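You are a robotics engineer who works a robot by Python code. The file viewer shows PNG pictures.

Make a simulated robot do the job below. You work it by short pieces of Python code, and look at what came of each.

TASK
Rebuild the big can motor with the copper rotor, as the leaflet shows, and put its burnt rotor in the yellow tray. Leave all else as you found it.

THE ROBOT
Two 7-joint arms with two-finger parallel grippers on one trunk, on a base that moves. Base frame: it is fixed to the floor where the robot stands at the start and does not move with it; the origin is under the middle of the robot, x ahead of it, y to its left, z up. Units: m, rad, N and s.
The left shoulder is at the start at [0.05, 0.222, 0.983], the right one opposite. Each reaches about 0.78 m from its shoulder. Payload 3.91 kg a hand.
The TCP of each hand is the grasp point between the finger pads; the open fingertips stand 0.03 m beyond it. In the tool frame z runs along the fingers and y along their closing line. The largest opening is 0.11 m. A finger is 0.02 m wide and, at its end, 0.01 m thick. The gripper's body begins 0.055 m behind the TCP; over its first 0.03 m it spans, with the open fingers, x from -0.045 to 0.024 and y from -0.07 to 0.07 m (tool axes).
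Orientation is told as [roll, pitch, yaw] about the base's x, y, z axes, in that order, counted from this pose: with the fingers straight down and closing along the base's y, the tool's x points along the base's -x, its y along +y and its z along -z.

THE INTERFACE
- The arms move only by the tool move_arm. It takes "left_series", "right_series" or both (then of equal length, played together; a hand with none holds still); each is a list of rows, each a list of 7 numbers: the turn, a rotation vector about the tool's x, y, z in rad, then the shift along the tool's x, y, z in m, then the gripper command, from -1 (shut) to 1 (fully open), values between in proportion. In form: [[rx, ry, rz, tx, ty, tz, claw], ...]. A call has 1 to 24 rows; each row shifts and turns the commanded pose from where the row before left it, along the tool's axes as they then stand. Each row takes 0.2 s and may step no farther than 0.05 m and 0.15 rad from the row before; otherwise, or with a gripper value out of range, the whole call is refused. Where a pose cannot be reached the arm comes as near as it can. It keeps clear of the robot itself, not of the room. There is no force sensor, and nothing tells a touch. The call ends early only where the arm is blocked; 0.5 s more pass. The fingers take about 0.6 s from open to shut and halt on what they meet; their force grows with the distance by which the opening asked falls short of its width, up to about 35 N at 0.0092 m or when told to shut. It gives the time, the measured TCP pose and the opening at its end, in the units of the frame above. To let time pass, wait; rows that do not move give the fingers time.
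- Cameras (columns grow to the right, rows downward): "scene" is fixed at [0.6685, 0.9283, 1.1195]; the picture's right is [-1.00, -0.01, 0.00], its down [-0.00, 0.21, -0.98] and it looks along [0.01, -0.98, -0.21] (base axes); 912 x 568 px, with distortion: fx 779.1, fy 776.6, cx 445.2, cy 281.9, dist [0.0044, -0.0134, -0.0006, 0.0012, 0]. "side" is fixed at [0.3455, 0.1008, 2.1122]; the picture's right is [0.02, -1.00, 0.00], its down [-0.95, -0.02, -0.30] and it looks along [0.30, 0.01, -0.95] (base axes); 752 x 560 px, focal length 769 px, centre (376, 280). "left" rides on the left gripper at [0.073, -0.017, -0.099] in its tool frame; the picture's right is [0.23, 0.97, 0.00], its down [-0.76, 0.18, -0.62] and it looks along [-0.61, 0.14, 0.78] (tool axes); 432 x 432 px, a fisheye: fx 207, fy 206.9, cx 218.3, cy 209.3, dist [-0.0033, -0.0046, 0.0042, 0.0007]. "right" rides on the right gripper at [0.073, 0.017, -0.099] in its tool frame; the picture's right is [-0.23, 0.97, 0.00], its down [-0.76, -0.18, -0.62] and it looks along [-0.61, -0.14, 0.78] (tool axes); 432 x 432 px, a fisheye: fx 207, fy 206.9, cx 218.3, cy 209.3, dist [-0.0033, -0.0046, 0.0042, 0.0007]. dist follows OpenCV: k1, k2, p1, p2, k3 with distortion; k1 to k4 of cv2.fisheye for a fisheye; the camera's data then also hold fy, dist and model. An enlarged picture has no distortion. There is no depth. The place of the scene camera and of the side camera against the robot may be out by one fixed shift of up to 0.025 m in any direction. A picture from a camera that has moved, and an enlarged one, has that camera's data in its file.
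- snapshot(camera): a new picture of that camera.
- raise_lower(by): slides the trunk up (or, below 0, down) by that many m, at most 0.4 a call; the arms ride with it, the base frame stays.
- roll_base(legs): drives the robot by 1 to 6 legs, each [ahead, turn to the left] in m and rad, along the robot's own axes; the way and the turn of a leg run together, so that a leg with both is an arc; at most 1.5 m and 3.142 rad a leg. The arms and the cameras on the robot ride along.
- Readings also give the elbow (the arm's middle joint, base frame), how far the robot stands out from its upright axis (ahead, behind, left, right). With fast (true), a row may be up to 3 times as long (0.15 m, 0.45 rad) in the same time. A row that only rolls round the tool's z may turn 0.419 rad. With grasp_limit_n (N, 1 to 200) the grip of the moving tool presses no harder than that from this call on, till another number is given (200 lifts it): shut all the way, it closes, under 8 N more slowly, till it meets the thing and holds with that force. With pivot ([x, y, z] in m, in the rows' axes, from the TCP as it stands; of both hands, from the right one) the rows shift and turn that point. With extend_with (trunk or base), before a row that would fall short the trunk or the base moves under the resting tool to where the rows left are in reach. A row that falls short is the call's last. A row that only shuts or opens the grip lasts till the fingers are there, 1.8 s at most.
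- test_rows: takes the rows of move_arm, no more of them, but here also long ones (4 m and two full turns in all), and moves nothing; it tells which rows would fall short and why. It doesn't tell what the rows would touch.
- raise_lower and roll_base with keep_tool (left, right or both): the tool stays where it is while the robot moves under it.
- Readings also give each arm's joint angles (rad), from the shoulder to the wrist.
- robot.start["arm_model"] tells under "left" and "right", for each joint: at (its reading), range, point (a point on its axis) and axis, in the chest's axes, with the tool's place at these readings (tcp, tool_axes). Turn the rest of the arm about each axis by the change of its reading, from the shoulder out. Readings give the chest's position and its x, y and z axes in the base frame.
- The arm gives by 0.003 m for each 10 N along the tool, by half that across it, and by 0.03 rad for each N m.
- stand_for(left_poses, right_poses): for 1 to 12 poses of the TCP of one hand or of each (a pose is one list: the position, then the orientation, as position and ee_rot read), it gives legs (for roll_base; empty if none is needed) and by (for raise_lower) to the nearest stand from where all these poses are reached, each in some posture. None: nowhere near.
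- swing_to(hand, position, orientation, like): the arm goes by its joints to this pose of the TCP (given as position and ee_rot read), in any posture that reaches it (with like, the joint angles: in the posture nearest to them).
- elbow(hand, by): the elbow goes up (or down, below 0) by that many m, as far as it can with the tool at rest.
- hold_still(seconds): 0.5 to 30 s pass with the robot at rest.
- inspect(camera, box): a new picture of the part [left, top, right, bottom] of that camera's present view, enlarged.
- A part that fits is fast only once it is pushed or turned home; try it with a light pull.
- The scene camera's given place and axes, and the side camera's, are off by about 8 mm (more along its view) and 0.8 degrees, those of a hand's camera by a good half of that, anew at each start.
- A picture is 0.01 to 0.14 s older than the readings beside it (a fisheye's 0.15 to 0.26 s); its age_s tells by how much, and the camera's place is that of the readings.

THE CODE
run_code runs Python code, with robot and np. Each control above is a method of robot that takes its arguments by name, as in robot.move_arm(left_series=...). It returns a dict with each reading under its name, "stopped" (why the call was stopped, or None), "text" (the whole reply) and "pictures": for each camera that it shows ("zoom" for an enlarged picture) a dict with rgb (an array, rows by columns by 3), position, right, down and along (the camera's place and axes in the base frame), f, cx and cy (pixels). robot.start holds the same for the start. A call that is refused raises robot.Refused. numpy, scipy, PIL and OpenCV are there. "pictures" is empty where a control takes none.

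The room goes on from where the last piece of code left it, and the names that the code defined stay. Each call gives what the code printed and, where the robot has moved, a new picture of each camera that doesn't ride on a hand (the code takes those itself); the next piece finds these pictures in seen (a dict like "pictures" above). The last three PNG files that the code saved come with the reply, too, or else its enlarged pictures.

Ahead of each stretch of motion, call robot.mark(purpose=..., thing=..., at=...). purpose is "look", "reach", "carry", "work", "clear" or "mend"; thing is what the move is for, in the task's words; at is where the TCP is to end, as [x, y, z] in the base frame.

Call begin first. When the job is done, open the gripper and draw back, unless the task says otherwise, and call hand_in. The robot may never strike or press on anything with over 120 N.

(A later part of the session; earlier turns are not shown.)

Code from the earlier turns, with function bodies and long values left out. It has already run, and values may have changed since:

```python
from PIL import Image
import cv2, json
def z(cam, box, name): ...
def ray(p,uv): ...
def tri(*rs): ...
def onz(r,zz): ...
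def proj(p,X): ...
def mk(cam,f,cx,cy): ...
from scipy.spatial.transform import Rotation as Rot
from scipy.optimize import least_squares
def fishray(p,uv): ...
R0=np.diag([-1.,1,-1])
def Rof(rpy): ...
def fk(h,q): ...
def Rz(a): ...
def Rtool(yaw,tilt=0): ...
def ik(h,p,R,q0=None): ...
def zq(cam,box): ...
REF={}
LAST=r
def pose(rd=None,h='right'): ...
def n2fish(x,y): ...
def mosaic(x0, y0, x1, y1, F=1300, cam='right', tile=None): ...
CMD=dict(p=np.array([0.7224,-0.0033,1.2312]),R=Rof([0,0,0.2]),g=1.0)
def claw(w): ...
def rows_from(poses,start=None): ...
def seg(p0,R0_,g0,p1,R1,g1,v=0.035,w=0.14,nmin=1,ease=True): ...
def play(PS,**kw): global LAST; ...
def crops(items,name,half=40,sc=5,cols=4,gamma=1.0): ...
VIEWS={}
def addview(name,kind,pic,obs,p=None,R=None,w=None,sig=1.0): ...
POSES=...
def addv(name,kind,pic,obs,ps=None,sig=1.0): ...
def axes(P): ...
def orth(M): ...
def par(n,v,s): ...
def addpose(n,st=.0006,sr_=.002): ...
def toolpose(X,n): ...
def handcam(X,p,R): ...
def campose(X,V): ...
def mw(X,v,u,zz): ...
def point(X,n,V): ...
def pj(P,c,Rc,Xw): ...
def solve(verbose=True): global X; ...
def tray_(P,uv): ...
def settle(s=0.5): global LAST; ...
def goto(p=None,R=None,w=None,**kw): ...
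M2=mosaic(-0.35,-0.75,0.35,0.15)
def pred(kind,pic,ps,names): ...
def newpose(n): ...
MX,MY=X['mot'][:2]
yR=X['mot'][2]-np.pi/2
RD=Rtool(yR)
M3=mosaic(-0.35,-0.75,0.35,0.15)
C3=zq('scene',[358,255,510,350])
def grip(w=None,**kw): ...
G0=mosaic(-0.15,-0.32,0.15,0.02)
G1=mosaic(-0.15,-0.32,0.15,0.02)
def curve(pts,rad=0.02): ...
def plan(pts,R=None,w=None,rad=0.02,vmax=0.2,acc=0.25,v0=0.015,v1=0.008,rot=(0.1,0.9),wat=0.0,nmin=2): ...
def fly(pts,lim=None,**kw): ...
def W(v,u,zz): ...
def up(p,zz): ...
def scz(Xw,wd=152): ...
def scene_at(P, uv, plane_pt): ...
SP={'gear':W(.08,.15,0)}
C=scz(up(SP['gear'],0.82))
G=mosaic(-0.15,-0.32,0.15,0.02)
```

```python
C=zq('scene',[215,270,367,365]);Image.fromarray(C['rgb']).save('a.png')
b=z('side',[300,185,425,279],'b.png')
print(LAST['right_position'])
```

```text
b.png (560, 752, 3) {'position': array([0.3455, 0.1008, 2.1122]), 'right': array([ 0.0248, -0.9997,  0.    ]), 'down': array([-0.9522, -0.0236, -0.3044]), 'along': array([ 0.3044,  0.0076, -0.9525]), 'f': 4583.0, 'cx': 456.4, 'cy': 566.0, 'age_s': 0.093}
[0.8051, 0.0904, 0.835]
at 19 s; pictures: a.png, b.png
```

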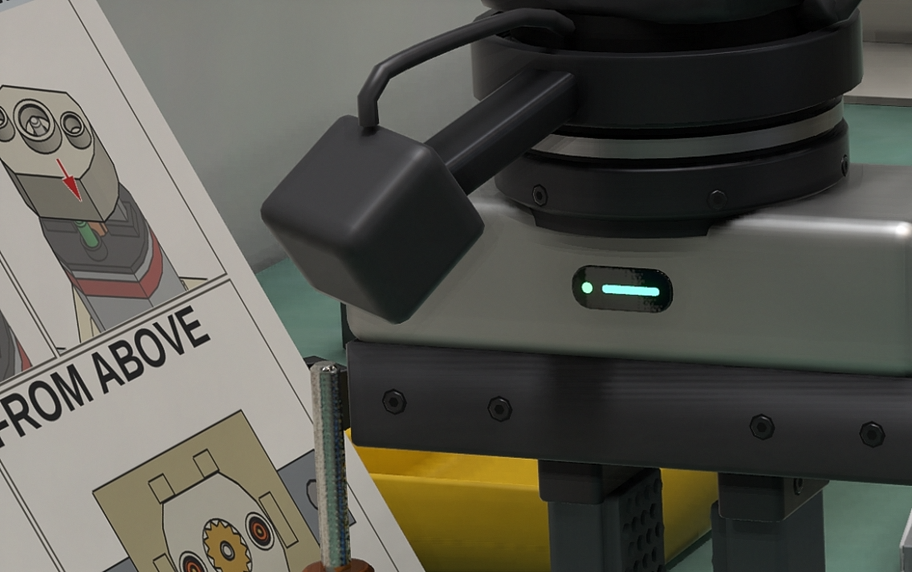

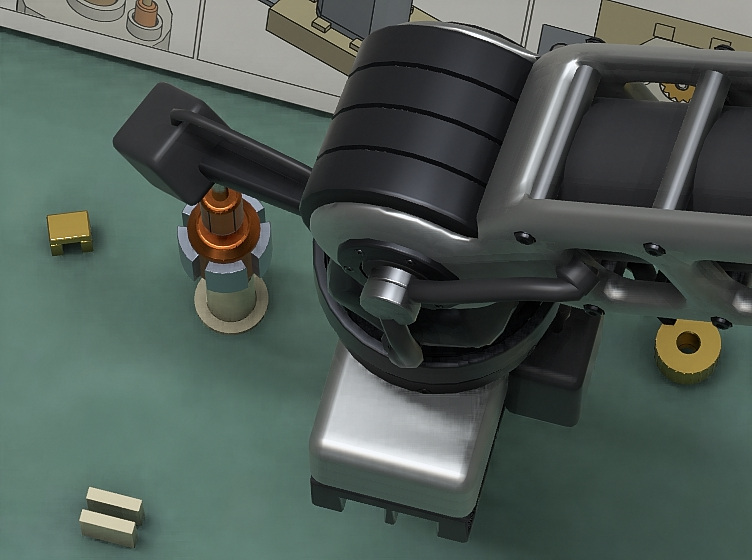

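```python
SP['gear']=W(.073,.147,0)
robot.mark(purpose='carry',thing='gear of the can motor',at=list(up(SP['gear'],0.830)))
fly([up(SP['gear'],0.8335),up(SP['gear'],0.8312)],rad=0.003,nmin=4)
PK={'gear':(CMD['p'].copy(),pose()[0])}
C=scz(up(SP['gear'],0.82))
robot.mark(purpose='clear',thing='gear of the can motor',at=list(up(SP['gear'],0.830)))
grip(0.03);settle()
C_=scz(up(SP['gear'],0.82));Image.fromarray(np.hstack([C['rgb'][150:450,250:700],C_['rgb'][150:450,250:700]])).save('b.png')
G2=mosaic(-0.15,-0.32,0.15,0.02);Image.fromarray(G2['rgb']).save('a.png')
```

```text
4 rows
t 19.7 cmd [0.7997 0.0892 0.8312] read [0.7985 0.0897 0.8305] d mm [-1.2  0.5 -0.7] drot [ 0.0007 -0.0012  0.0006] open 0.0163 q [1.717, 0.148, -2.201, 1.363, -1.262, 1.021, -0.051] stopped None
t 20.3 cmd [0.7997 0.0892 0.8312] read [0.7986 0.0898 0.8304] d mm [-1.1  0.6 -0.8] drot [ 0.0007 -0.0012  0.0006] open 0.0305 q [1.717, 0.148, -2.201, 1.361, -1.264, 1.021, -0.051] stopped None
at 21 s; pictures: scene, side, b.png, a.png
```

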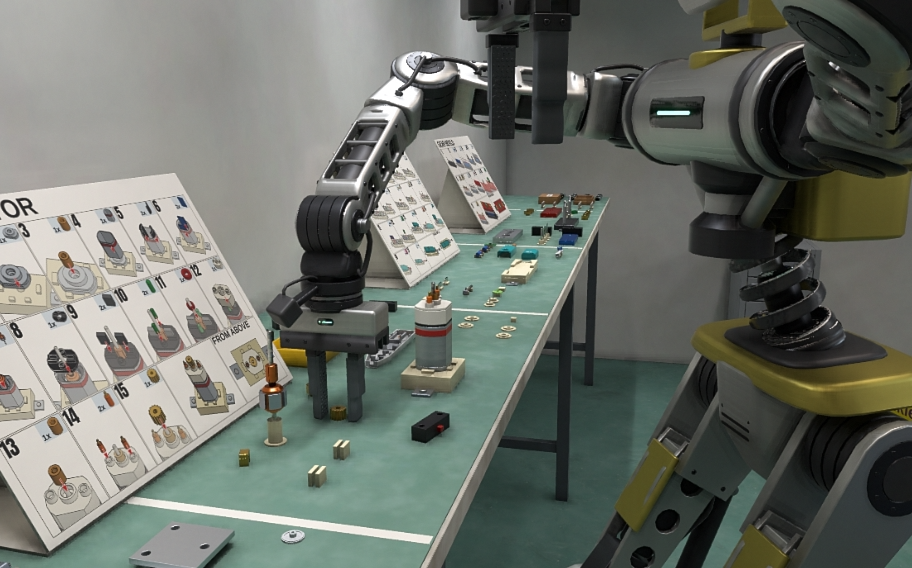

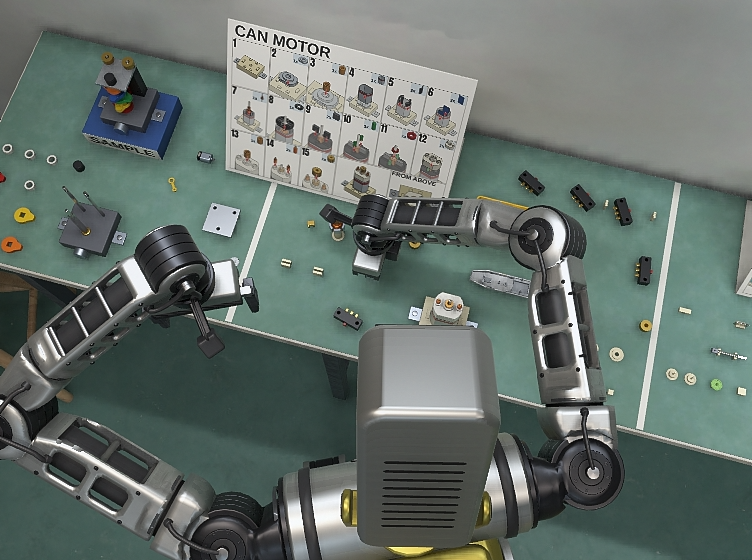

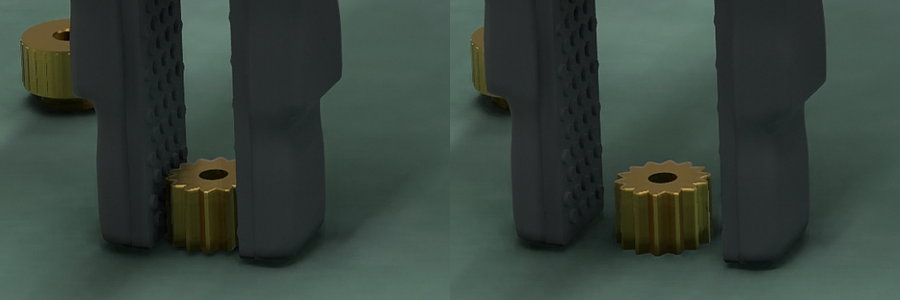

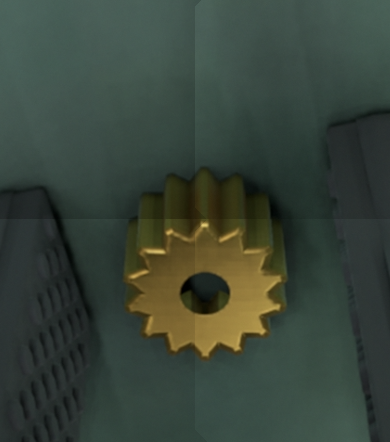

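```python
def tomot(p): return np.r_[(Rz(-X['mot'][2])@(np.array(p)-np.r_[MX,MY,0]))[:2]*1e3,p[2]]
crops([(C3,(527,372)),(C3,(527,425))],'c.png',half=50,sc=4,cols=2)
for n,uv in [('cap top',(527,328)),('cap bot',(527,416)),('plate bot',(527,429)),('red top',(527,448))]: print(n,tomot(scene_at(C3,uv,W(-.02,.015,0))))
for n,uv in [('comm top',(428,259)),('comm bot',(431,358)),('core top',(437,410)),('core bot',(441,512)),('shaft top',(415.5,50.5)),('cl',(391,262)),('cr',(465,262)),('core l',(353,420)),('core r',(521,420)),('sh l',(405,150)),('sh r',(436,150))]: print(n,tomot(scene_at(REF['scene_rotor_hi'],uv,X['rtop'])))
robot.mark(purpose='reach',thing='cap of the can motor',at=[MX,MY,0.917])
off=np.array([0.001,0,0.0007])
PS=plan([up(CMD['p'],0.90),W(0,0.04,0.985),up([MX+.001,MY],0.975),up([MX+.001,MY],0.945)],rad=[0.04,0.03,0.015],w=0.054,wat=0.15)
for a in PS: print(tomot(a[0]),a[2])
```

```text
cap top [-20.2511  15.       0.899 ]
cap bot [-20.1006  15.       0.8802]
plate bot [-20.0783  15.       0.8775]
red top [-20.0456  15.       0.8734]
comm top [110.5384 225.1447   0.8845]
comm bot [111.0458 225.1447   0.8667]
core top [110.4754 225.1447   0.8573]
core bot [110.8284 225.1447   0.8387]
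shaft top [110.6377 225.1447   0.9215]
cl [117.5517 225.1447   0.8835]
cr [103.6219 225.1447   0.8845]
core l [126.5988 225.1447   0.8541]
core r [ 94.7362 225.1447   0.8568]
sh l [113.6769 225.1447   0.9038]
sh r [107.8713 225.1447   0.9042]
[ 73.    147.      0.839] -0.4545454545454546
[ 73.     147.       0.8564] -0.4545454545454546
[ 71.1498 144.2881   0.8831] -0.018181818181818188
[ 60.259  128.3248   0.9135] -0.018181818181818188
[ 42.1171 101.7333   0.936 ] -0.018181818181818188
[23.9659 75.1282  0.9571] -0.018181818181818188
[ 8.5273 51.4445  0.9748] -0.018181818181818188
[ 0.6917 26.2525  0.981 ] -0.018181818181818188
[0.835  5.8269 0.9742] -0.018181818181818188
[0.9716 0.2366 0.9597] -0.018181818181818188
[0.9716 0.2366 0.9495] -0.018181818181818188
[0.9716 0.2366 0.945 ] -0.018181818181818188
at 21 s; pictures: c.png
```

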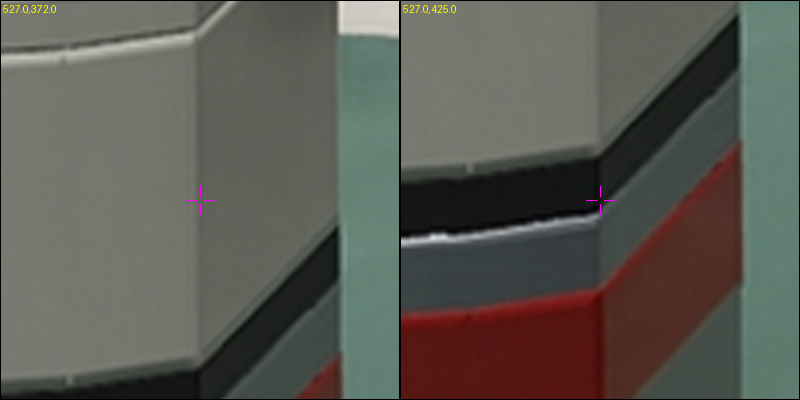

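```python
fly([up(CMD['p'],0.90),W(0,0.04,0.985),up([MX+.0005,MY],0.975),up([MX+.0005,MY],0.915)],rad=[0.04,0.03,0.015],w=0.054,wat=0.15);settle();print(LAST['right_position'])
newpose('P4')
M4=mosaic(-0.35,-0.75,0.35,0.15);C4=zq('scene',[358,275,510,370])
Image.fromarray(M4['rgb']).save('a.png');Image.fromarray(C4['rgb']).save('b.png')
```

```text
13 rows
t 23.8 cmd [ 0.6945 -0.0363  0.915 ] read [ 0.6939 -0.0368  0.9125] d mm [-0.6 -0.5 -2.5] drot [ 0.0027 -0.0017  0.0006] open 0.0547 q [2.058, 0.637, -2.231, 2.155, -1.417, 1.073, 0.22] stopped None
[0.6939, -0.0368, 0.9126]
at 24 s; pictures: scene, side, a.png, b.png
```

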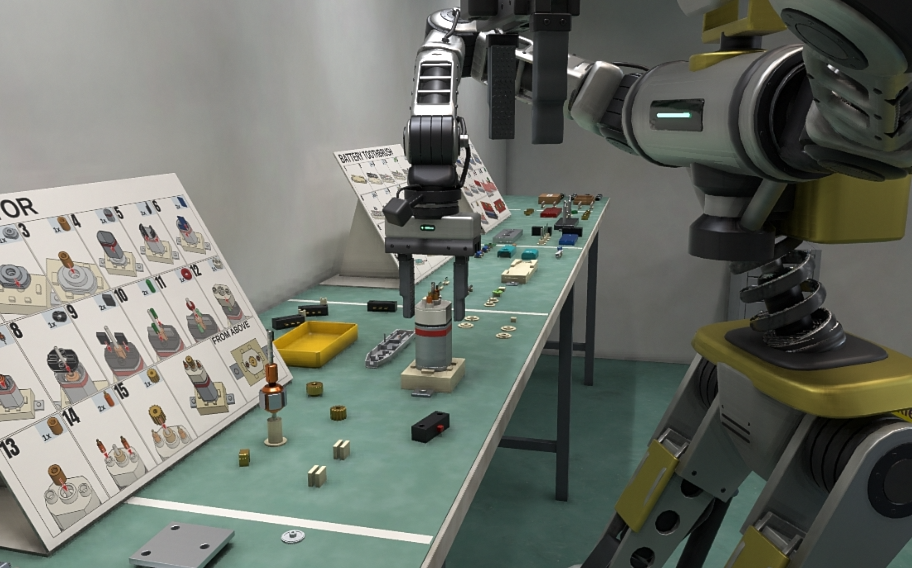

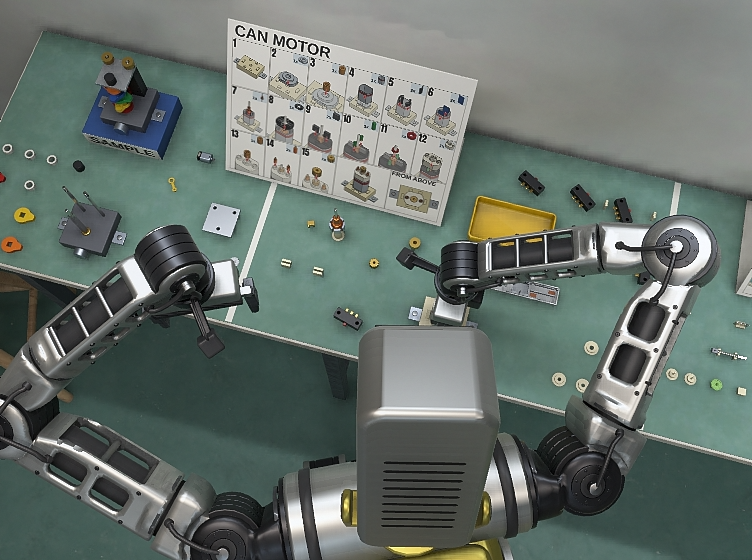

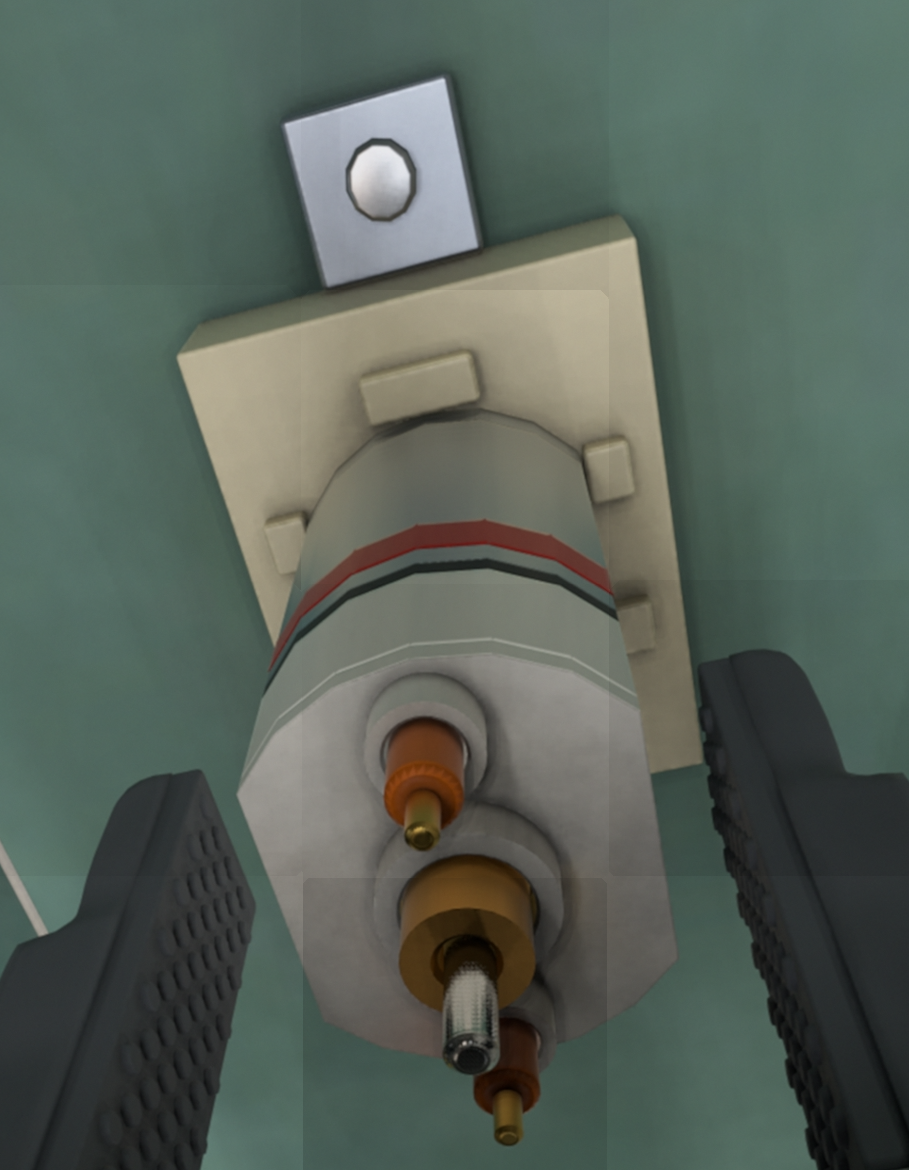

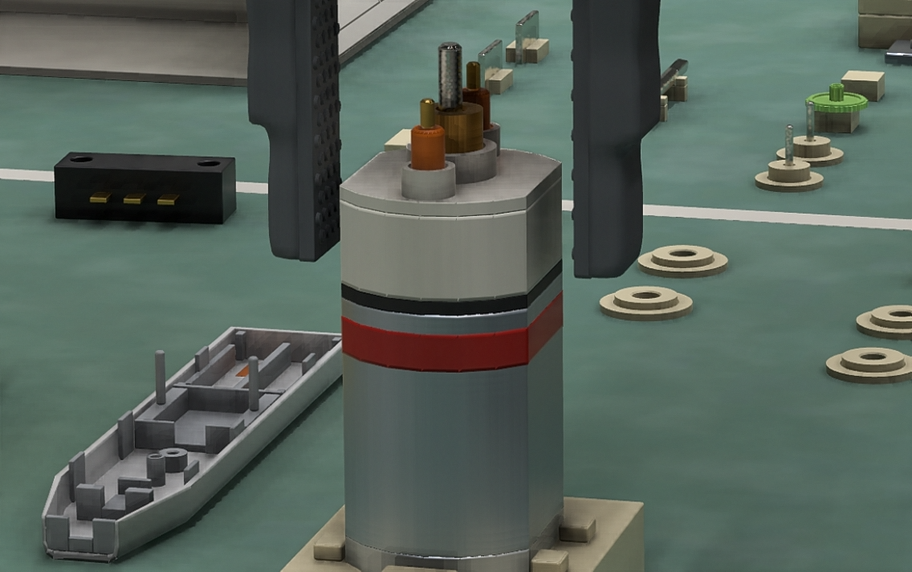

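```python
addv('M3','hand',M3,dict(shaft=(464,860),tL=(425,677),tR=(497,948),sL=(389.5,161),cmp=(210.5,315.5),cpp=(610,209)),'P3',1.0)
addv('C3','scene',C3,dict(fRf=(358.5,233.5),fRb=(384.6,215),fLf=(515.5,241.5)),'P3')
addv('M4','hand',M4,dict(shaft=(468.5,1058),tL=(422,838.5),tR=(508.5,1138),sL=(381,180.5),cmp=(176.5,357.5),cpp=(636,238),cpm=(703,763.5),fLf=(201,768.5),fLb=(256,907),fRf=(698,663)),'P4',.8)
addv('C4','scene',C4,dict(fRf=(315,261),fLf=(574,276.5)),'P4')
crops([(M3,u) for u in VIEWS['M3']['obs'].values()]+[(C3,u,.6) for u in VIEWS['C3']['obs'].values()]+[(M4,u,.7) for u in VIEWS['M4']['obs'].values()]+[(C4,u,.6) for u in VIEWS['C4']['obs'].values()],'a.png',half=20,sc=5,cols=6)
solve(False)
for n in('P1','P2','P3','P4'): p_,R_,_=toolpose(X,n);print(n,tomot(p_),Rot.from_matrix(R_@RD.T).as_rotvec())
for vn in ('M2','M3','C3','M4','C4'):
    V=VIEWS[vn];c,Rc=campose(X,V);print(vn,{n:list(np.round(pj(V['pic'],c,Rc,point(X,n,V))-uv,1).astype(float)) for n,uv in V['obs'].items()}.__repr__().replace('np.float64',''))
print(X['mot'],X['dims'],X['he_t'],X['he_r'],X['fing'])
```

```text
P1 [0.3245 2.3532 1.031 ] [ 0.0011 -0.0013 -0.0008]
P2 [ 1.2056 -0.0802  0.9673] [ 0.0002 -0.001   0.0007]
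P3 [0.2398 0.4737 0.9459] [ 0.003  -0.001   0.0003]
P4 [-0.3849 -0.3723  0.913 ] [ 0.002  -0.001   0.0007]
M2 {'shaft': [(0.3), (-0.8)], 'tL': [(-0.3), (0.2)], 'tR': [(0.0), (0.4)], 'sL': [(-1.0), (-0.1)], 'cmp': [(0.2), (-0.4)], 'cpp': [(0.5), (0.9)], 'cpm': [(0.3), (-0.1)], 'fLf': [(0.3), (0.3)], 'fLb': [(1.0), (1.7)], 'fRf': [(-0.6), (-0.5)]}
M3 {'shaft': [(-0.2), (0.8)], 'tL': [(0.1), (0.2)], 'tR': [(-0.1), (0.2)], 'sL': [(-0.5), (0.4)], 'cmp': [(0.0), (-1.9)], 'cpp': [(-0.1), (0.0)]}
C3 {'fRf': [(0.7), (0.1)], 'fRb': [(0.4), (-1.3)], 'fLf': [(0.1), (-0.0)]}
M4 {'shaft': [(0.8), (0.2)], 'tL': [(-0.5), (-0.1)], 'tR': [(-0.2), (-0.6)], 'sL': [(0.0), (1.5)], 'cmp': [(-0.1), (-1.1)], 'cpp': [(-0.1), (0.0)], 'cpm': [(0.3), (-0.1)], 'fLf': [(-1.3), (0.2)], 'fLb': [(-1.6), (-1.9)], 'fRf': [(1.8), (0.6)]}
C4 {'fRf': [(-2.1), (0.8)], 'fLf': [(0.8), (0.8)]}
[ 0.6942 -0.0366 -0.2394] [0.04   0.032  0.819  0.0524 0.8061 0.9291 0.018  0.9213] [ 0.0012 -0.0001 -0.0014] [0.0041 0.006  0.0004] [0.0097 0.03   0.001 ]
at 24 s; pictures: a.png
```

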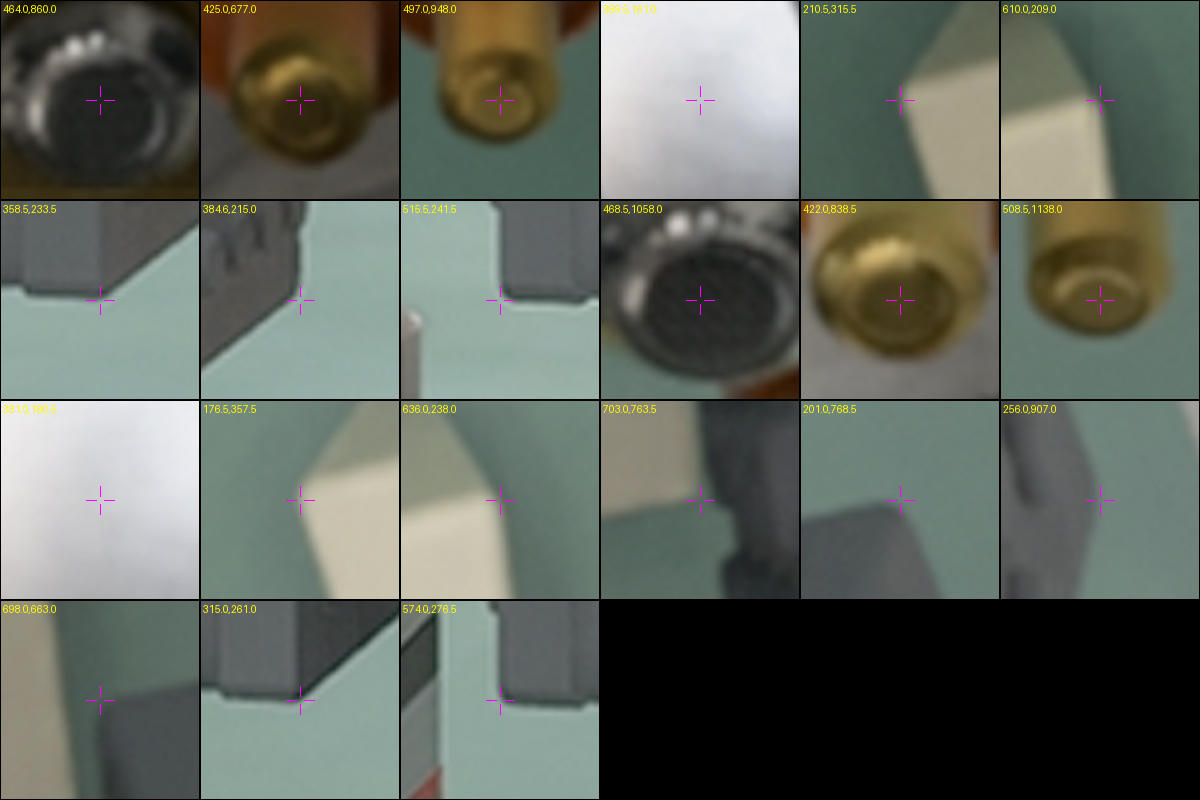

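```python
MX,MY=X['mot'][:2];RM=Rz(X['mot'][2]);RD=Rtool(X['mot'][2]-np.pi/2)
ZB=X['dims'][2];ZTAB=0.7997
def camray(P,uv,c,Rc): d=Rc@[(uv[0]-P['cx'])/P['f'],(uv[1]-P['cy'])/P['f'],1];return c,d/np.linalg.norm(d)
refc=handcam(X,*toolpose(X,'P4')[:2])
FEAT=[(onz(camray(M4,uv,*refc),zz),hs) for uv,zz,hs in [((188,365),ZB,.004),((628,246),ZB,.004),((420,388),ZB+.0035,.009),((612,468),ZB+.0035,.0045),((278,528),ZB+.0035,.0035),((292,130),ZTAB+.004,.004),((442,84),ZTAB+.004,.004),((381,180),X['dims'][4],.0055),((690,752),ZB,.003)]]
def rect(P,cam,ctr,hs,res=1e-4):
    n=int(round(hs/res));a=np.arange(-n,n+1)*res;A,B=np.meshgrid(a,a)
    pts=ctr+np.c_[A.ravel(),B.ravel(),0*A.ravel()];uv=pj(P,*cam,pts).astype(np.float32).reshape(2*n+1,2*n+1,2)
    if uv.min()<0 or uv[...,0].max()>P['rgb'].shape[1] or uv[...,1].max()>P['rgb'].shape[0]: return None
    g=np.log(cv2.remap(P['rgb'],uv[...,0],uv[...,1],cv2.INTER_LINEAR).astype(np.float32).mean(2)+10)
    g=cv2.GaussianBlur(g,(0,0),1.5);return np.dstack([cv2.Sobel(g,cv2.CV_32F,1,0),cv2.Sobel(g,cv2.CV_32F,0,1)])
def ncc(I,T):
    Rr=cv2.matchTemplate(I,T,cv2.TM_CCORR_NORMED);_,mx,_,(i,j)=cv2.minMaxLoc(Rr)
    if not(0<i<Rr.shape[1]-1 and 0<j<Rr.shape[0]-1): return None,0
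    f=lambda a,b,c:(a-c)/(2*(a-2*b+c))
    return np.array([i+f(*Rr[j,i-1:i+2])-(Rr.shape[1]-1)/2,j+f(*Rr[j-1:j+2,i])-(Rr.shape[0]-1)/2]),mx
SC=campose(X,dict(kind='scene'))
def ledobs(p,R,L):
    P=scz(p+R@L);uv=pj(P,*SC,p+R@L);a=P['rgb'].astype(float);m=((a[...,1]>200)&(a[...,0]<a[...,1]-40)).astype(np.uint8)
    n,lab,st,ce=cv2.connectedComponentsWithStats(m)
    k=[i for i in range(1,n) if st[i,4]>120 and np.linalg.norm(ce[i]-uv)<80 and st[i,2]>2*st[i,3]]
    if not k: return None
    return P,ce[max(k,key=lambda i:st[i,4])]
p4,R4,_=toolpose(X,'P4')
P_,uv_=ledobs(p4,R4,np.array([0.024,0,-0.08]));o,d=camray(P_,uv_,*SC);LED=R4.T@(o+d*((p4+R4@[.024,0,0]-o)@R4[:,0])/(d@R4[:,0])-p4);print('LED',LED)
def locate(M=None,led=True,rd=None,quiet=False):
    p0,R0r=pose(rd)
    if M is None: M=mosaic(-0.35,-0.75,0.35,0.15)
    lo=ledobs(p0,R0r,LED) if led else None
    p,R=p0,R0r
    for it in range(2):
        cam=handcam(X,p,R);obs=[]
        for F,hs in FEAT:
            T=rect(M4,refc,F,hs);I=rect(M,cam,F,hs+(.003 if it==0 else .0012))
            if T is None or I is None: continue
            s,q=ncc(I,T)
            if q>.6: obs.append((F,pj(M,*cam,F+np.r_[s*1e-4,0]),q))
        def f(x):
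            pp=p0+x[:3];RR=Rot.from_rotvec(x[3:]).as_matrix()@R0r;cm_=handcam(X,pp,RR)
            r_=[x[:3]/.001,x[3:]/.0008]+[(pj(M,*cm_,F)-uv)/.6 for F,uv,q in obs]
            if lo: r_.append((pj(lo[0],*SC,pp+RR@LED)-lo[1])/.5)
            return np.concatenate(r_)
        s=least_squares(f,np.zeros(6),x_scale=.001,loss='soft_l1');p=p0+s.x[:3];R=Rot.from_rotvec(s.x[3:]).as_matrix()@R0r
    if not quiet: print('hand at v,u,z',np.round(tomot(p),4),'tips',np.round(tomot(p+R@[0,0,.03]),4),'rot(v,u,z)',RM.T@Rot.from_matrix(R@RD.T).as_rotvec(),'n',len(obs),'led',lo is not None,'rms',round(float(np.sqrt(np.mean(s.fun[6:]**2))),2),'| cmd',np.round(tomot(CMD['p']),4))
    return p,R,M
def fake(n): p,R,w=POSES[n];return dict(right_position=p,right_ee_rot=Rot.from_matrix(R@R0).as_euler('xyz'))
for n,M in(('P2',M2),('P3',M3),('P4',M4)): locate(M,False,fake(n))
robot.mark(purpose='work',thing='cap of the can motor',at=[MX,MY,0.919])
grip(grasp_limit_n=25);settle()
CAP0=locate()
goto(CMD['p']+[0,0,0.006],nmin=4);settle()
CAP1=locate();C=zq('scene',[358,275,510,370])
Image.fromarray(np.hstack([CAP0[2]['rgb'][450:,150:800],CAP1[2]['rgb'][450:,150:800]])).save('a.png');Image.fromarray(C['rgb']).save('b.png')
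```

```text
LED [ 0.024  -0.0016 -0.0885]
hand at v,u,z [0.9631 0.1694 0.9673] tips [0.9918 0.1985 0.9373] rot(v,u,z) [ 0.001  -0.001   0.0015] n 9 led False rms 0.47 | cmd [0.2534 0.292  0.915 ]
hand at v,u,z [-0.0757  1.0327  0.9459] tips [-0.048   1.0653  0.9159] rot(v,u,z) [ 0.0011 -0.0009  0.0013] n 8 led False rms 0.22 | cmd [0.2534 0.292  0.915 ]
hand at v,u,z [-0.6587 -0.2789  0.913 ] tips [-0.6298 -0.19    0.883 ] rot(v,u,z) [ 0.003  -0.001   0.0013] n 9 led False rms 0.13 | cmd [0.2534 0.292  0.915 ]
t 26.0 cmd [ 0.6945 -0.0363  0.915 ] read [ 0.6942 -0.0368  0.9128] d mm [-0.3 -0.5 -2.2] drot [ 0.0027 -0.0017  0.0006] open 0.0396 q [2.058, 0.639, -2.231, 2.155, -1.414, 1.073, 0.218] stopped None
hand at v,u,z [-0.3681 -0.2095  0.9132] tips [-0.3594 -0.1241  0.8832] rot(v,u,z) [ 0.0028 -0.0003  0.0016] n 8 led True rms 0.29 | cmd [0.2534 0.292  0.915 ]
t 28.1 cmd [ 0.6945 -0.0363  0.921 ] read [ 0.6936 -0.0371  0.921 ] d mm [-0.9 -0.8  0. ] drot [ 0.0027 -0.0017  0.0006] open 0.0396 q [2.072, 0.641, -2.218, 2.157, -1.396, 1.089, 0.211] stopped None
hand at v,u,z [-0.4923  0.5468  0.92  ] tips [-0.4641  0.6396  0.89  ] rot(v,u,z) [ 0.0031 -0.0009  0.0017] n 8 led True rms 0.45 | cmd [0.2534 0.292  0.921 ]
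at 29 s; pictures: scene, side, a.png, b.png
```

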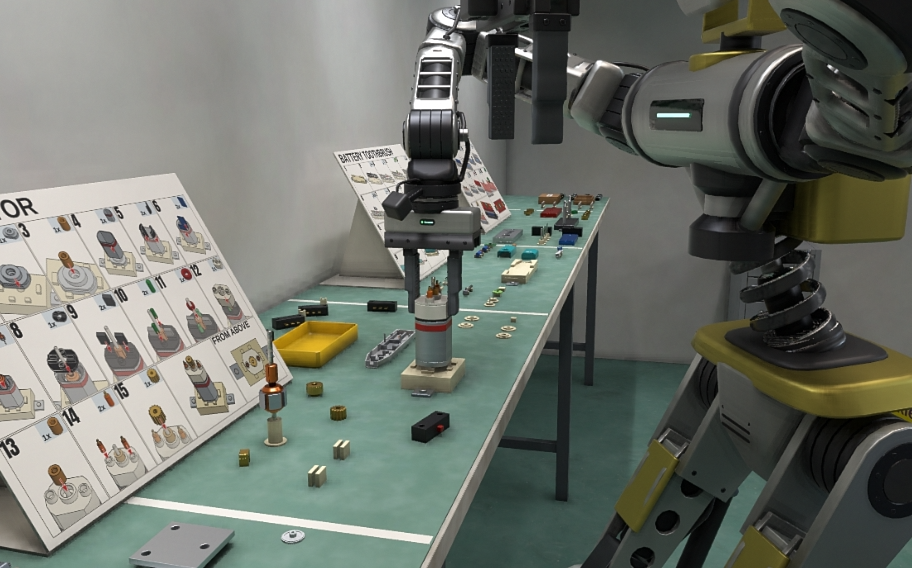

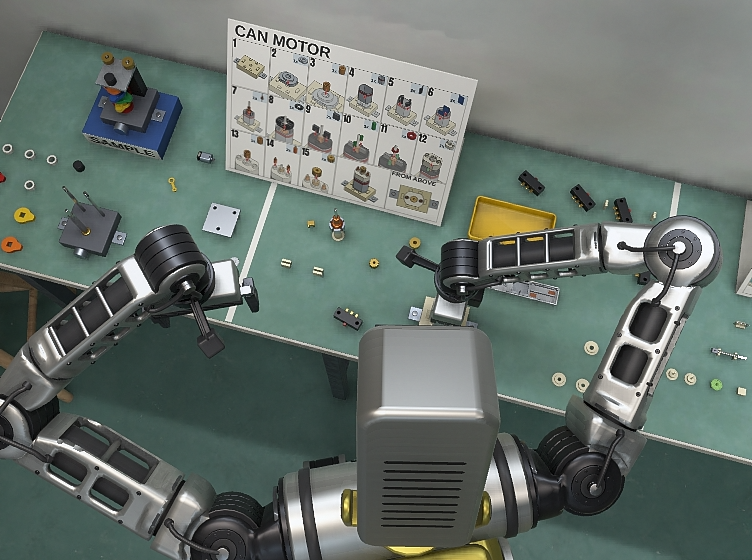

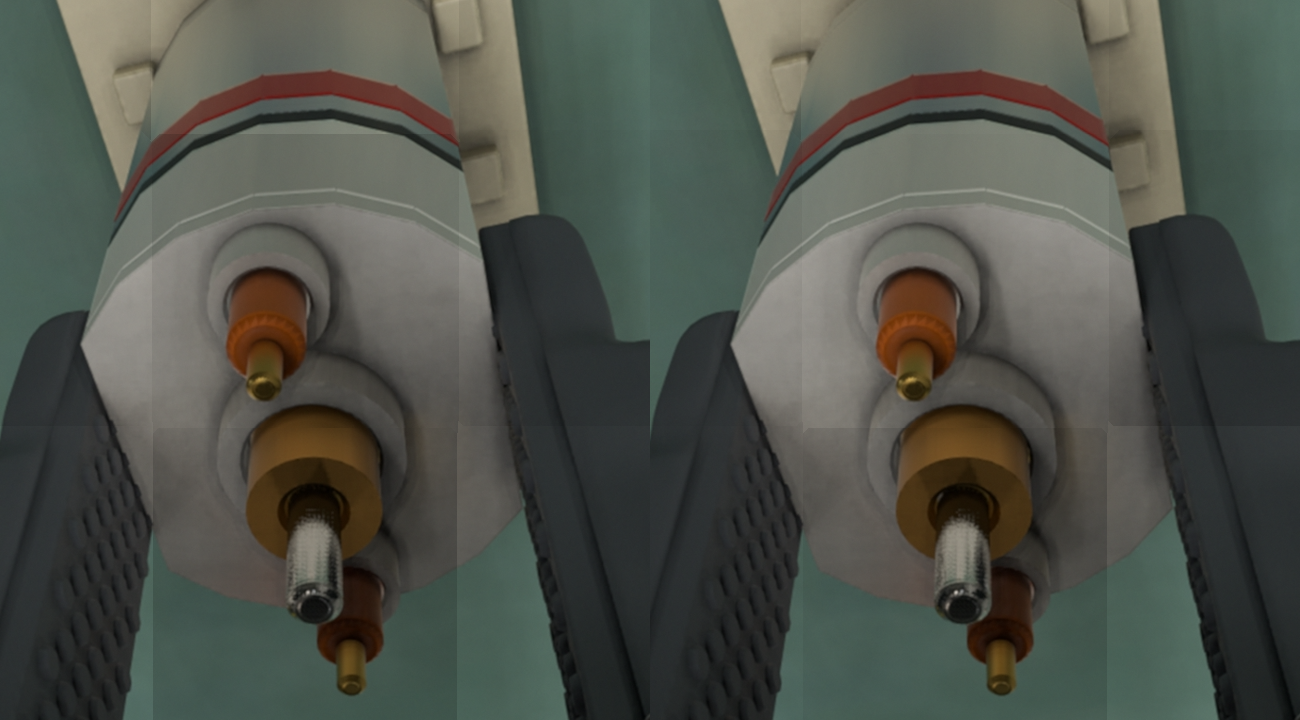

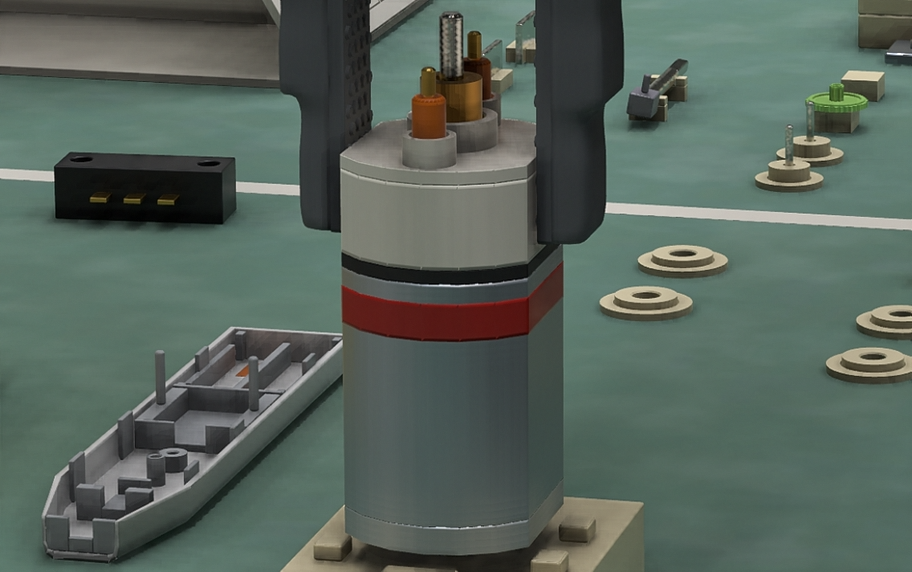

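```python
robot.mark(purpose='mend',thing='can motor',at=[MX,MY,0.913])
goto(CMD['p']+RM@[0,-0.0003,-0.0062],nmin=6);settle()
CAP2=locate();C=zq('scene',[358,275,510,370])
Image.fromarray(np.hstack([C4['rgb'][:,250:680],C['rgb'][:,250:680]])).save('b.png')
CH=np.array(LAST['chest position']);CR=np.array(LAST['chest axes']).T
def Rleft(th):
    zz=RM@[np.cos(th),0,-np.sin(th)];xx=RM@[np.sin(th),0,np.cos(th)];return np.c_[xx,np.cross(zz,xx),zz]
for th in (12,18,25):
  for back in (0.02,0.08):
    R=Rleft(np.radians(th));p=W(0,0,.848)-R[:,2]*back
    for q0 in ([1.2,.9,-1.2,2.0,-1.1,1.5,1.2],[0.8,0.6,-1.0,1.9,1.5,-1.4,-1.5],[0.5,0.6,-1.0,1.9,0,1.4,2.5]):
        q,e,m=ik('left',CR.T@(p-CH),CR.T@R,np.array(q0));pts=fk('left',q)[2]
        print(th,back,np.round(q,2),round(e,4),round(m,2),'elb',np.round(CR@pts[3]+CH,2),'wr',np.round(CR@pts[5]+CH,2))
```

```text
t 30.1 cmd [ 0.6944 -0.0366  0.9148] read [ 0.6936 -0.0349  0.918 ] d mm [-0.8  1.7  3.2] drot [ 0.0029 -0.0048 -0.0015] open 0.0396 q [2.065, 0.637, -2.222, 2.157, -1.41, 1.08, 0.222] stopped None
hand at v,u,z [-0.8987  1.1562  0.9171] tips [-0.821   1.282   0.8871] rot(v,u,z) [ 0.0042 -0.0026  0.0004] n 7 led True rms 0.42 | cmd [ 0.2534 -0.008   0.9148]
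12 0.02 [ 1.6  -0.4  -2.33  1.91 -2.86  1.65  2.39] 0.0139 0.0 elb [0.61 0.19 1.12] wr [0.5  0.01 0.93]
12 0.02 [ 0.29  0.09 -1.42  1.85 -0.91 -1.13 -1.93] 0.0 0.49 elb [0.41 0.28 0.85] wr [0.49 0.01 0.89]
12 0.02 [ 0.06  0.03 -1.23  1.85  2.14  0.93  1.05] 0.0 0.43 elb [0.35 0.26 0.83] wr [0.49 0.01 0.89]
12 0.08 [ 1.56 -0.4  -2.3   2.09 -2.86  1.85  2.4 ] 0.0161 0.0 elb [0.61 0.19 1.12] wr [0.45 0.02 0.94]
12 0.08 [ 0.09  0.16 -1.42  2.02 -1.05 -1.13 -2.03] 0.0 0.49 elb [0.35 0.29 0.84] wr [0.44 0.03 0.9 ]
12 0.08 [-0.11  0.11 -1.26  2.02  2.02  0.95  1.  ] 0.0 0.49 elb [0.3  0.27 0.83] wr [0.44 0.03 0.9 ]
18 0.02 [ 1.6  -0.4  -2.33  1.91 -2.86  1.61  2.39] 0.006 0.0 elb [0.61 0.19 1.13] wr [0.5  0.01 0.93]
18 0.02 [ 0.35  0.08 -1.44  1.89 -0.74 -1.23 -2.  ] 0.0 0.48 elb [0.43 0.28 0.85] wr [0.5  0.01 0.91]
18 0.02 [ 0.07  0.   -1.21  1.89  2.29  1.02  0.91] 0.0 0.41 elb [0.36 0.25 0.83] wr [0.5  0.01 0.91]
18 0.08 [ 1.58 -0.4  -2.29  2.1  -2.86  1.82  2.39] 0.0065 0.0 elb [0.61 0.19 1.12] wr [0.45 0.02 0.95]
18 0.08 [ 0.16  0.12 -1.44  2.08 -0.88 -1.26 -2.13] 0.0 0.43 elb [0.37 0.29 0.84] wr [0.44 0.02 0.93]
18 0.08 [-0.1   0.07 -1.25  2.08  2.19  1.05  0.83] 0.0 0.43 elb [0.3  0.26 0.83] wr [0.44 0.02 0.93]
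25 0.02 [ 1.59 -0.36 -2.3   1.93 -2.86  1.55  2.34] 0.0 0.0 elb [0.62 0.2  1.12] wr [0.51 0.01 0.94]
25 0.02 [ 0.45  0.05 -1.46  1.93 -0.54 -1.36 -2.04] 0.0 0.45 elb [0.45 0.28 0.86] wr [0.51 0.01 0.94]
25 0.02 [ 0.07 -0.05 -1.17  1.93  2.44  1.13  0.76] 0.0 0.35 elb [0.36 0.23 0.84] wr [0.51 0.01 0.94]
25 0.08 [ 1.56 -0.34 -2.23  2.12 -2.86  1.77  2.3 ] 0.0 0.0 elb [0.62 0.2  1.12] wr [0.46 0.02 0.96]
25 0.08 [ 0.24  0.08 -1.43  2.12 -0.69 -1.43 -2.21] 0.0 0.39 elb [0.4  0.28 0.84] wr [0.46 0.02 0.96]
25 0.08 [-0.09 -0.01 -1.21  2.12  2.34  1.18  0.66] 0.0 0.39 elb [0.31 0.23 0.83] wr [0.46 0.02 0.96]
at 31 s; pictures: scene, side, b.png
```

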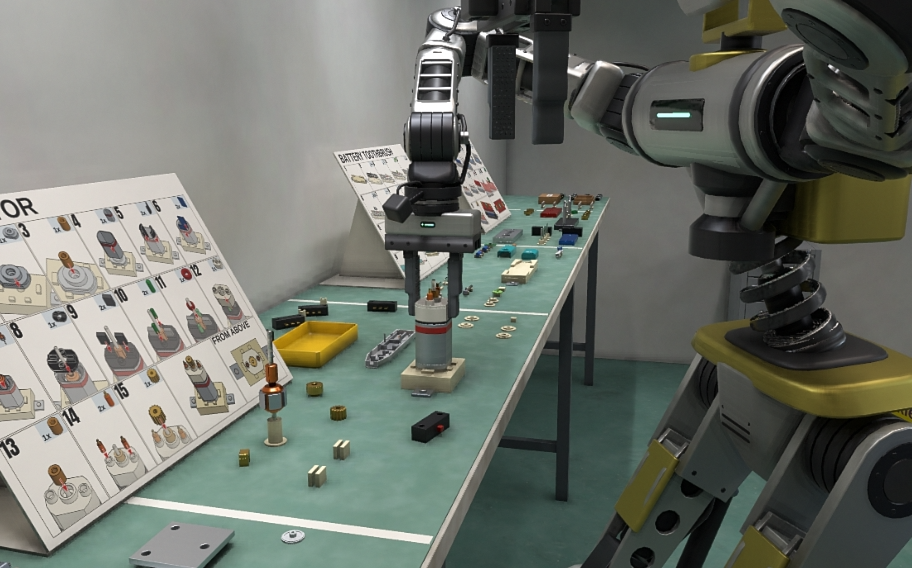

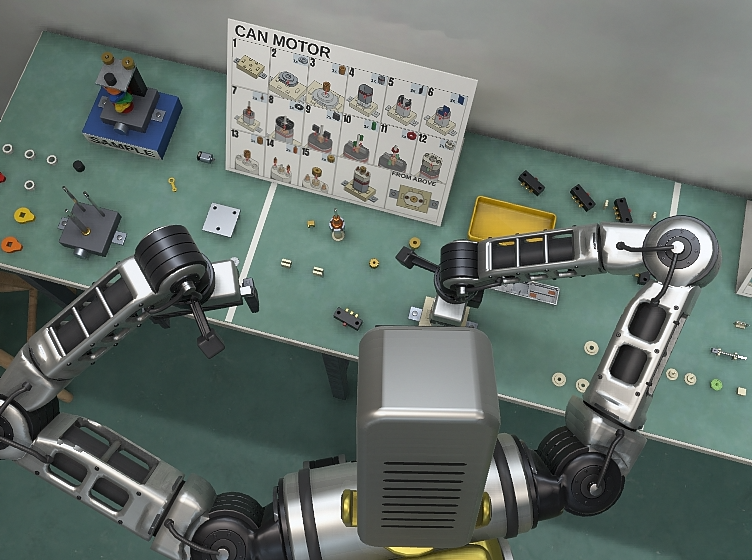

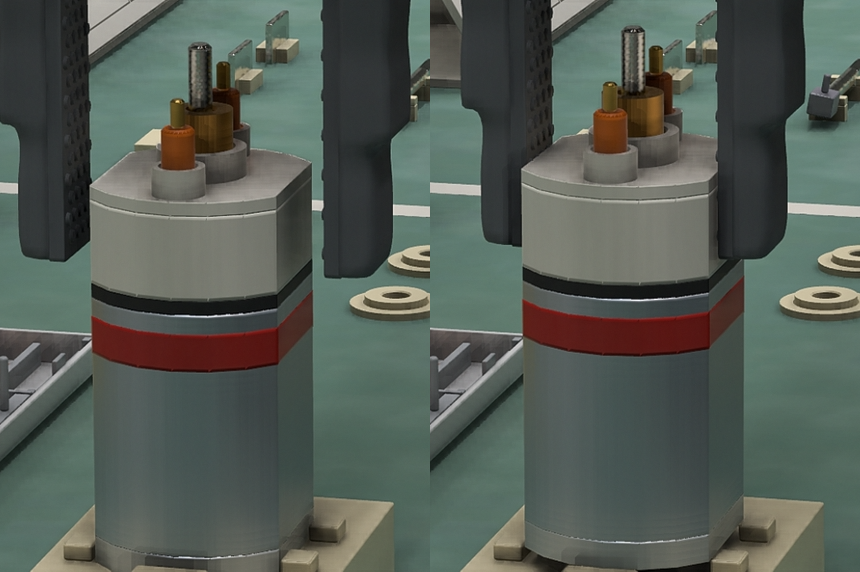

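```python
C=zq('scene',[358,320,510,415])
Image.fromarray(np.hstack([REF['scene_low']['rgb'][180:380,280:660],C['rgb'][180:380,280:660]])).resize((1520,400),Image.LANCZOS).save('b.png')
Image.fromarray(np.hstack([CAP0[2]['rgb'][300:700,200:720],CAP2[2]['rgb'][300:700,200:720]])).save('a.png')
print(LAST['right_position'],LAST['right_ee_rot'],LAST['chest position'])
```

```text
[0.6937, -0.0349, 0.918] [0.002, 0.004, -1.811] [0.3207, 0.0321, 1.1313]
at 31 s; pictures: b.png, a.png
```

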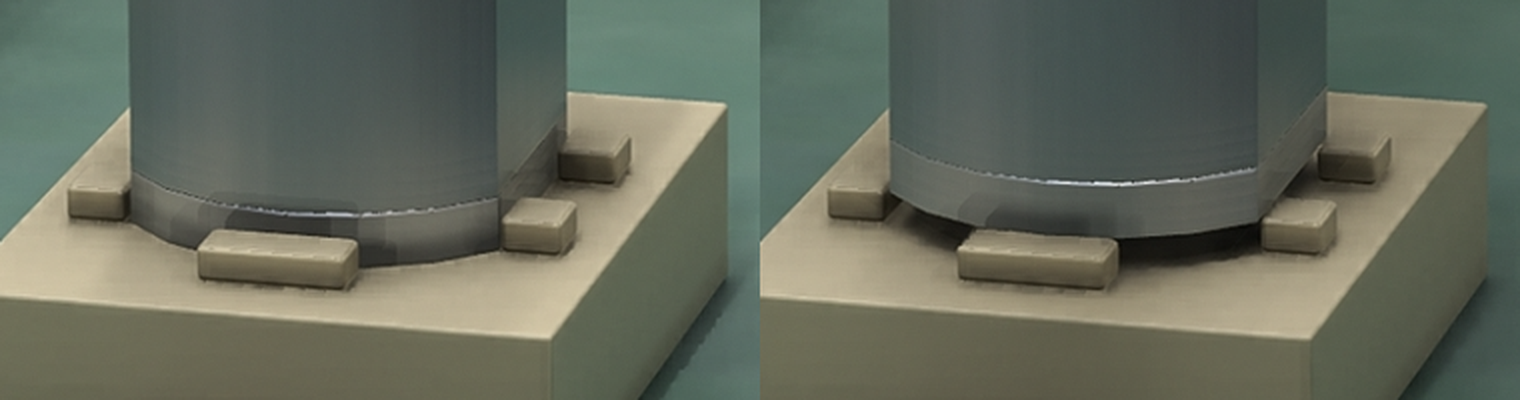

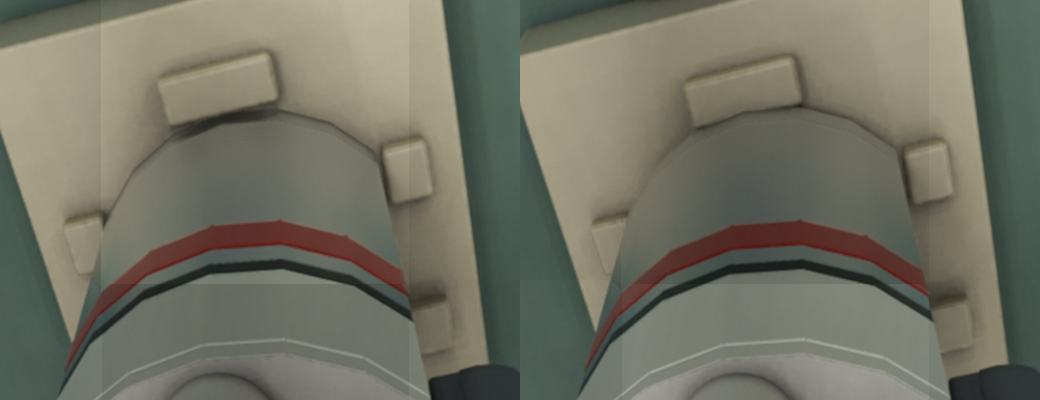

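```python
def nudge(dv,du,dz,n=3,**kw):
    goto(CMD['p']+RM@np.array([dv,du,dz])*1e-3,nmin=n,**kw);settle()
nudge(0.2,-0.9,4.0)
CAP3=locate();C=zq('scene',[358,320,510,415])
Image.fromarray(np.hstack([REF['scene_low']['rgb'][180:380,280:660],C['rgb'][180:380,280:660]])).resize((1520,400),Image.LANCZOS).save('b.png')
Image.fromarray(np.hstack([CAP0[2]['rgb'][300:700,200:720],CAP3[2]['rgb'][300:700,200:720]])).save('a.png')
```

```text
t 31.6 cmd [ 0.6944 -0.0375  0.9188] read [ 0.6949 -0.0373  0.9177] d mm [ 0.5  0.2 -1.1] drot [-0.0005  0.0022  0.0006] open 0.0396 q [2.065, 0.644, -2.222, 2.154, -1.401, 1.087, 0.208] stopped None
hand at v,u,z [0.6944 0.1024 0.9178] tips [0.7118 0.0807 0.8878] rot(v,u,z) [-0.0007 -0.0006  0.0012] n 7 led True rms 0.25 | cmd [ 0.4534 -0.908   0.9188]
at 32 s; pictures: scene, side, b.png, a.png
```

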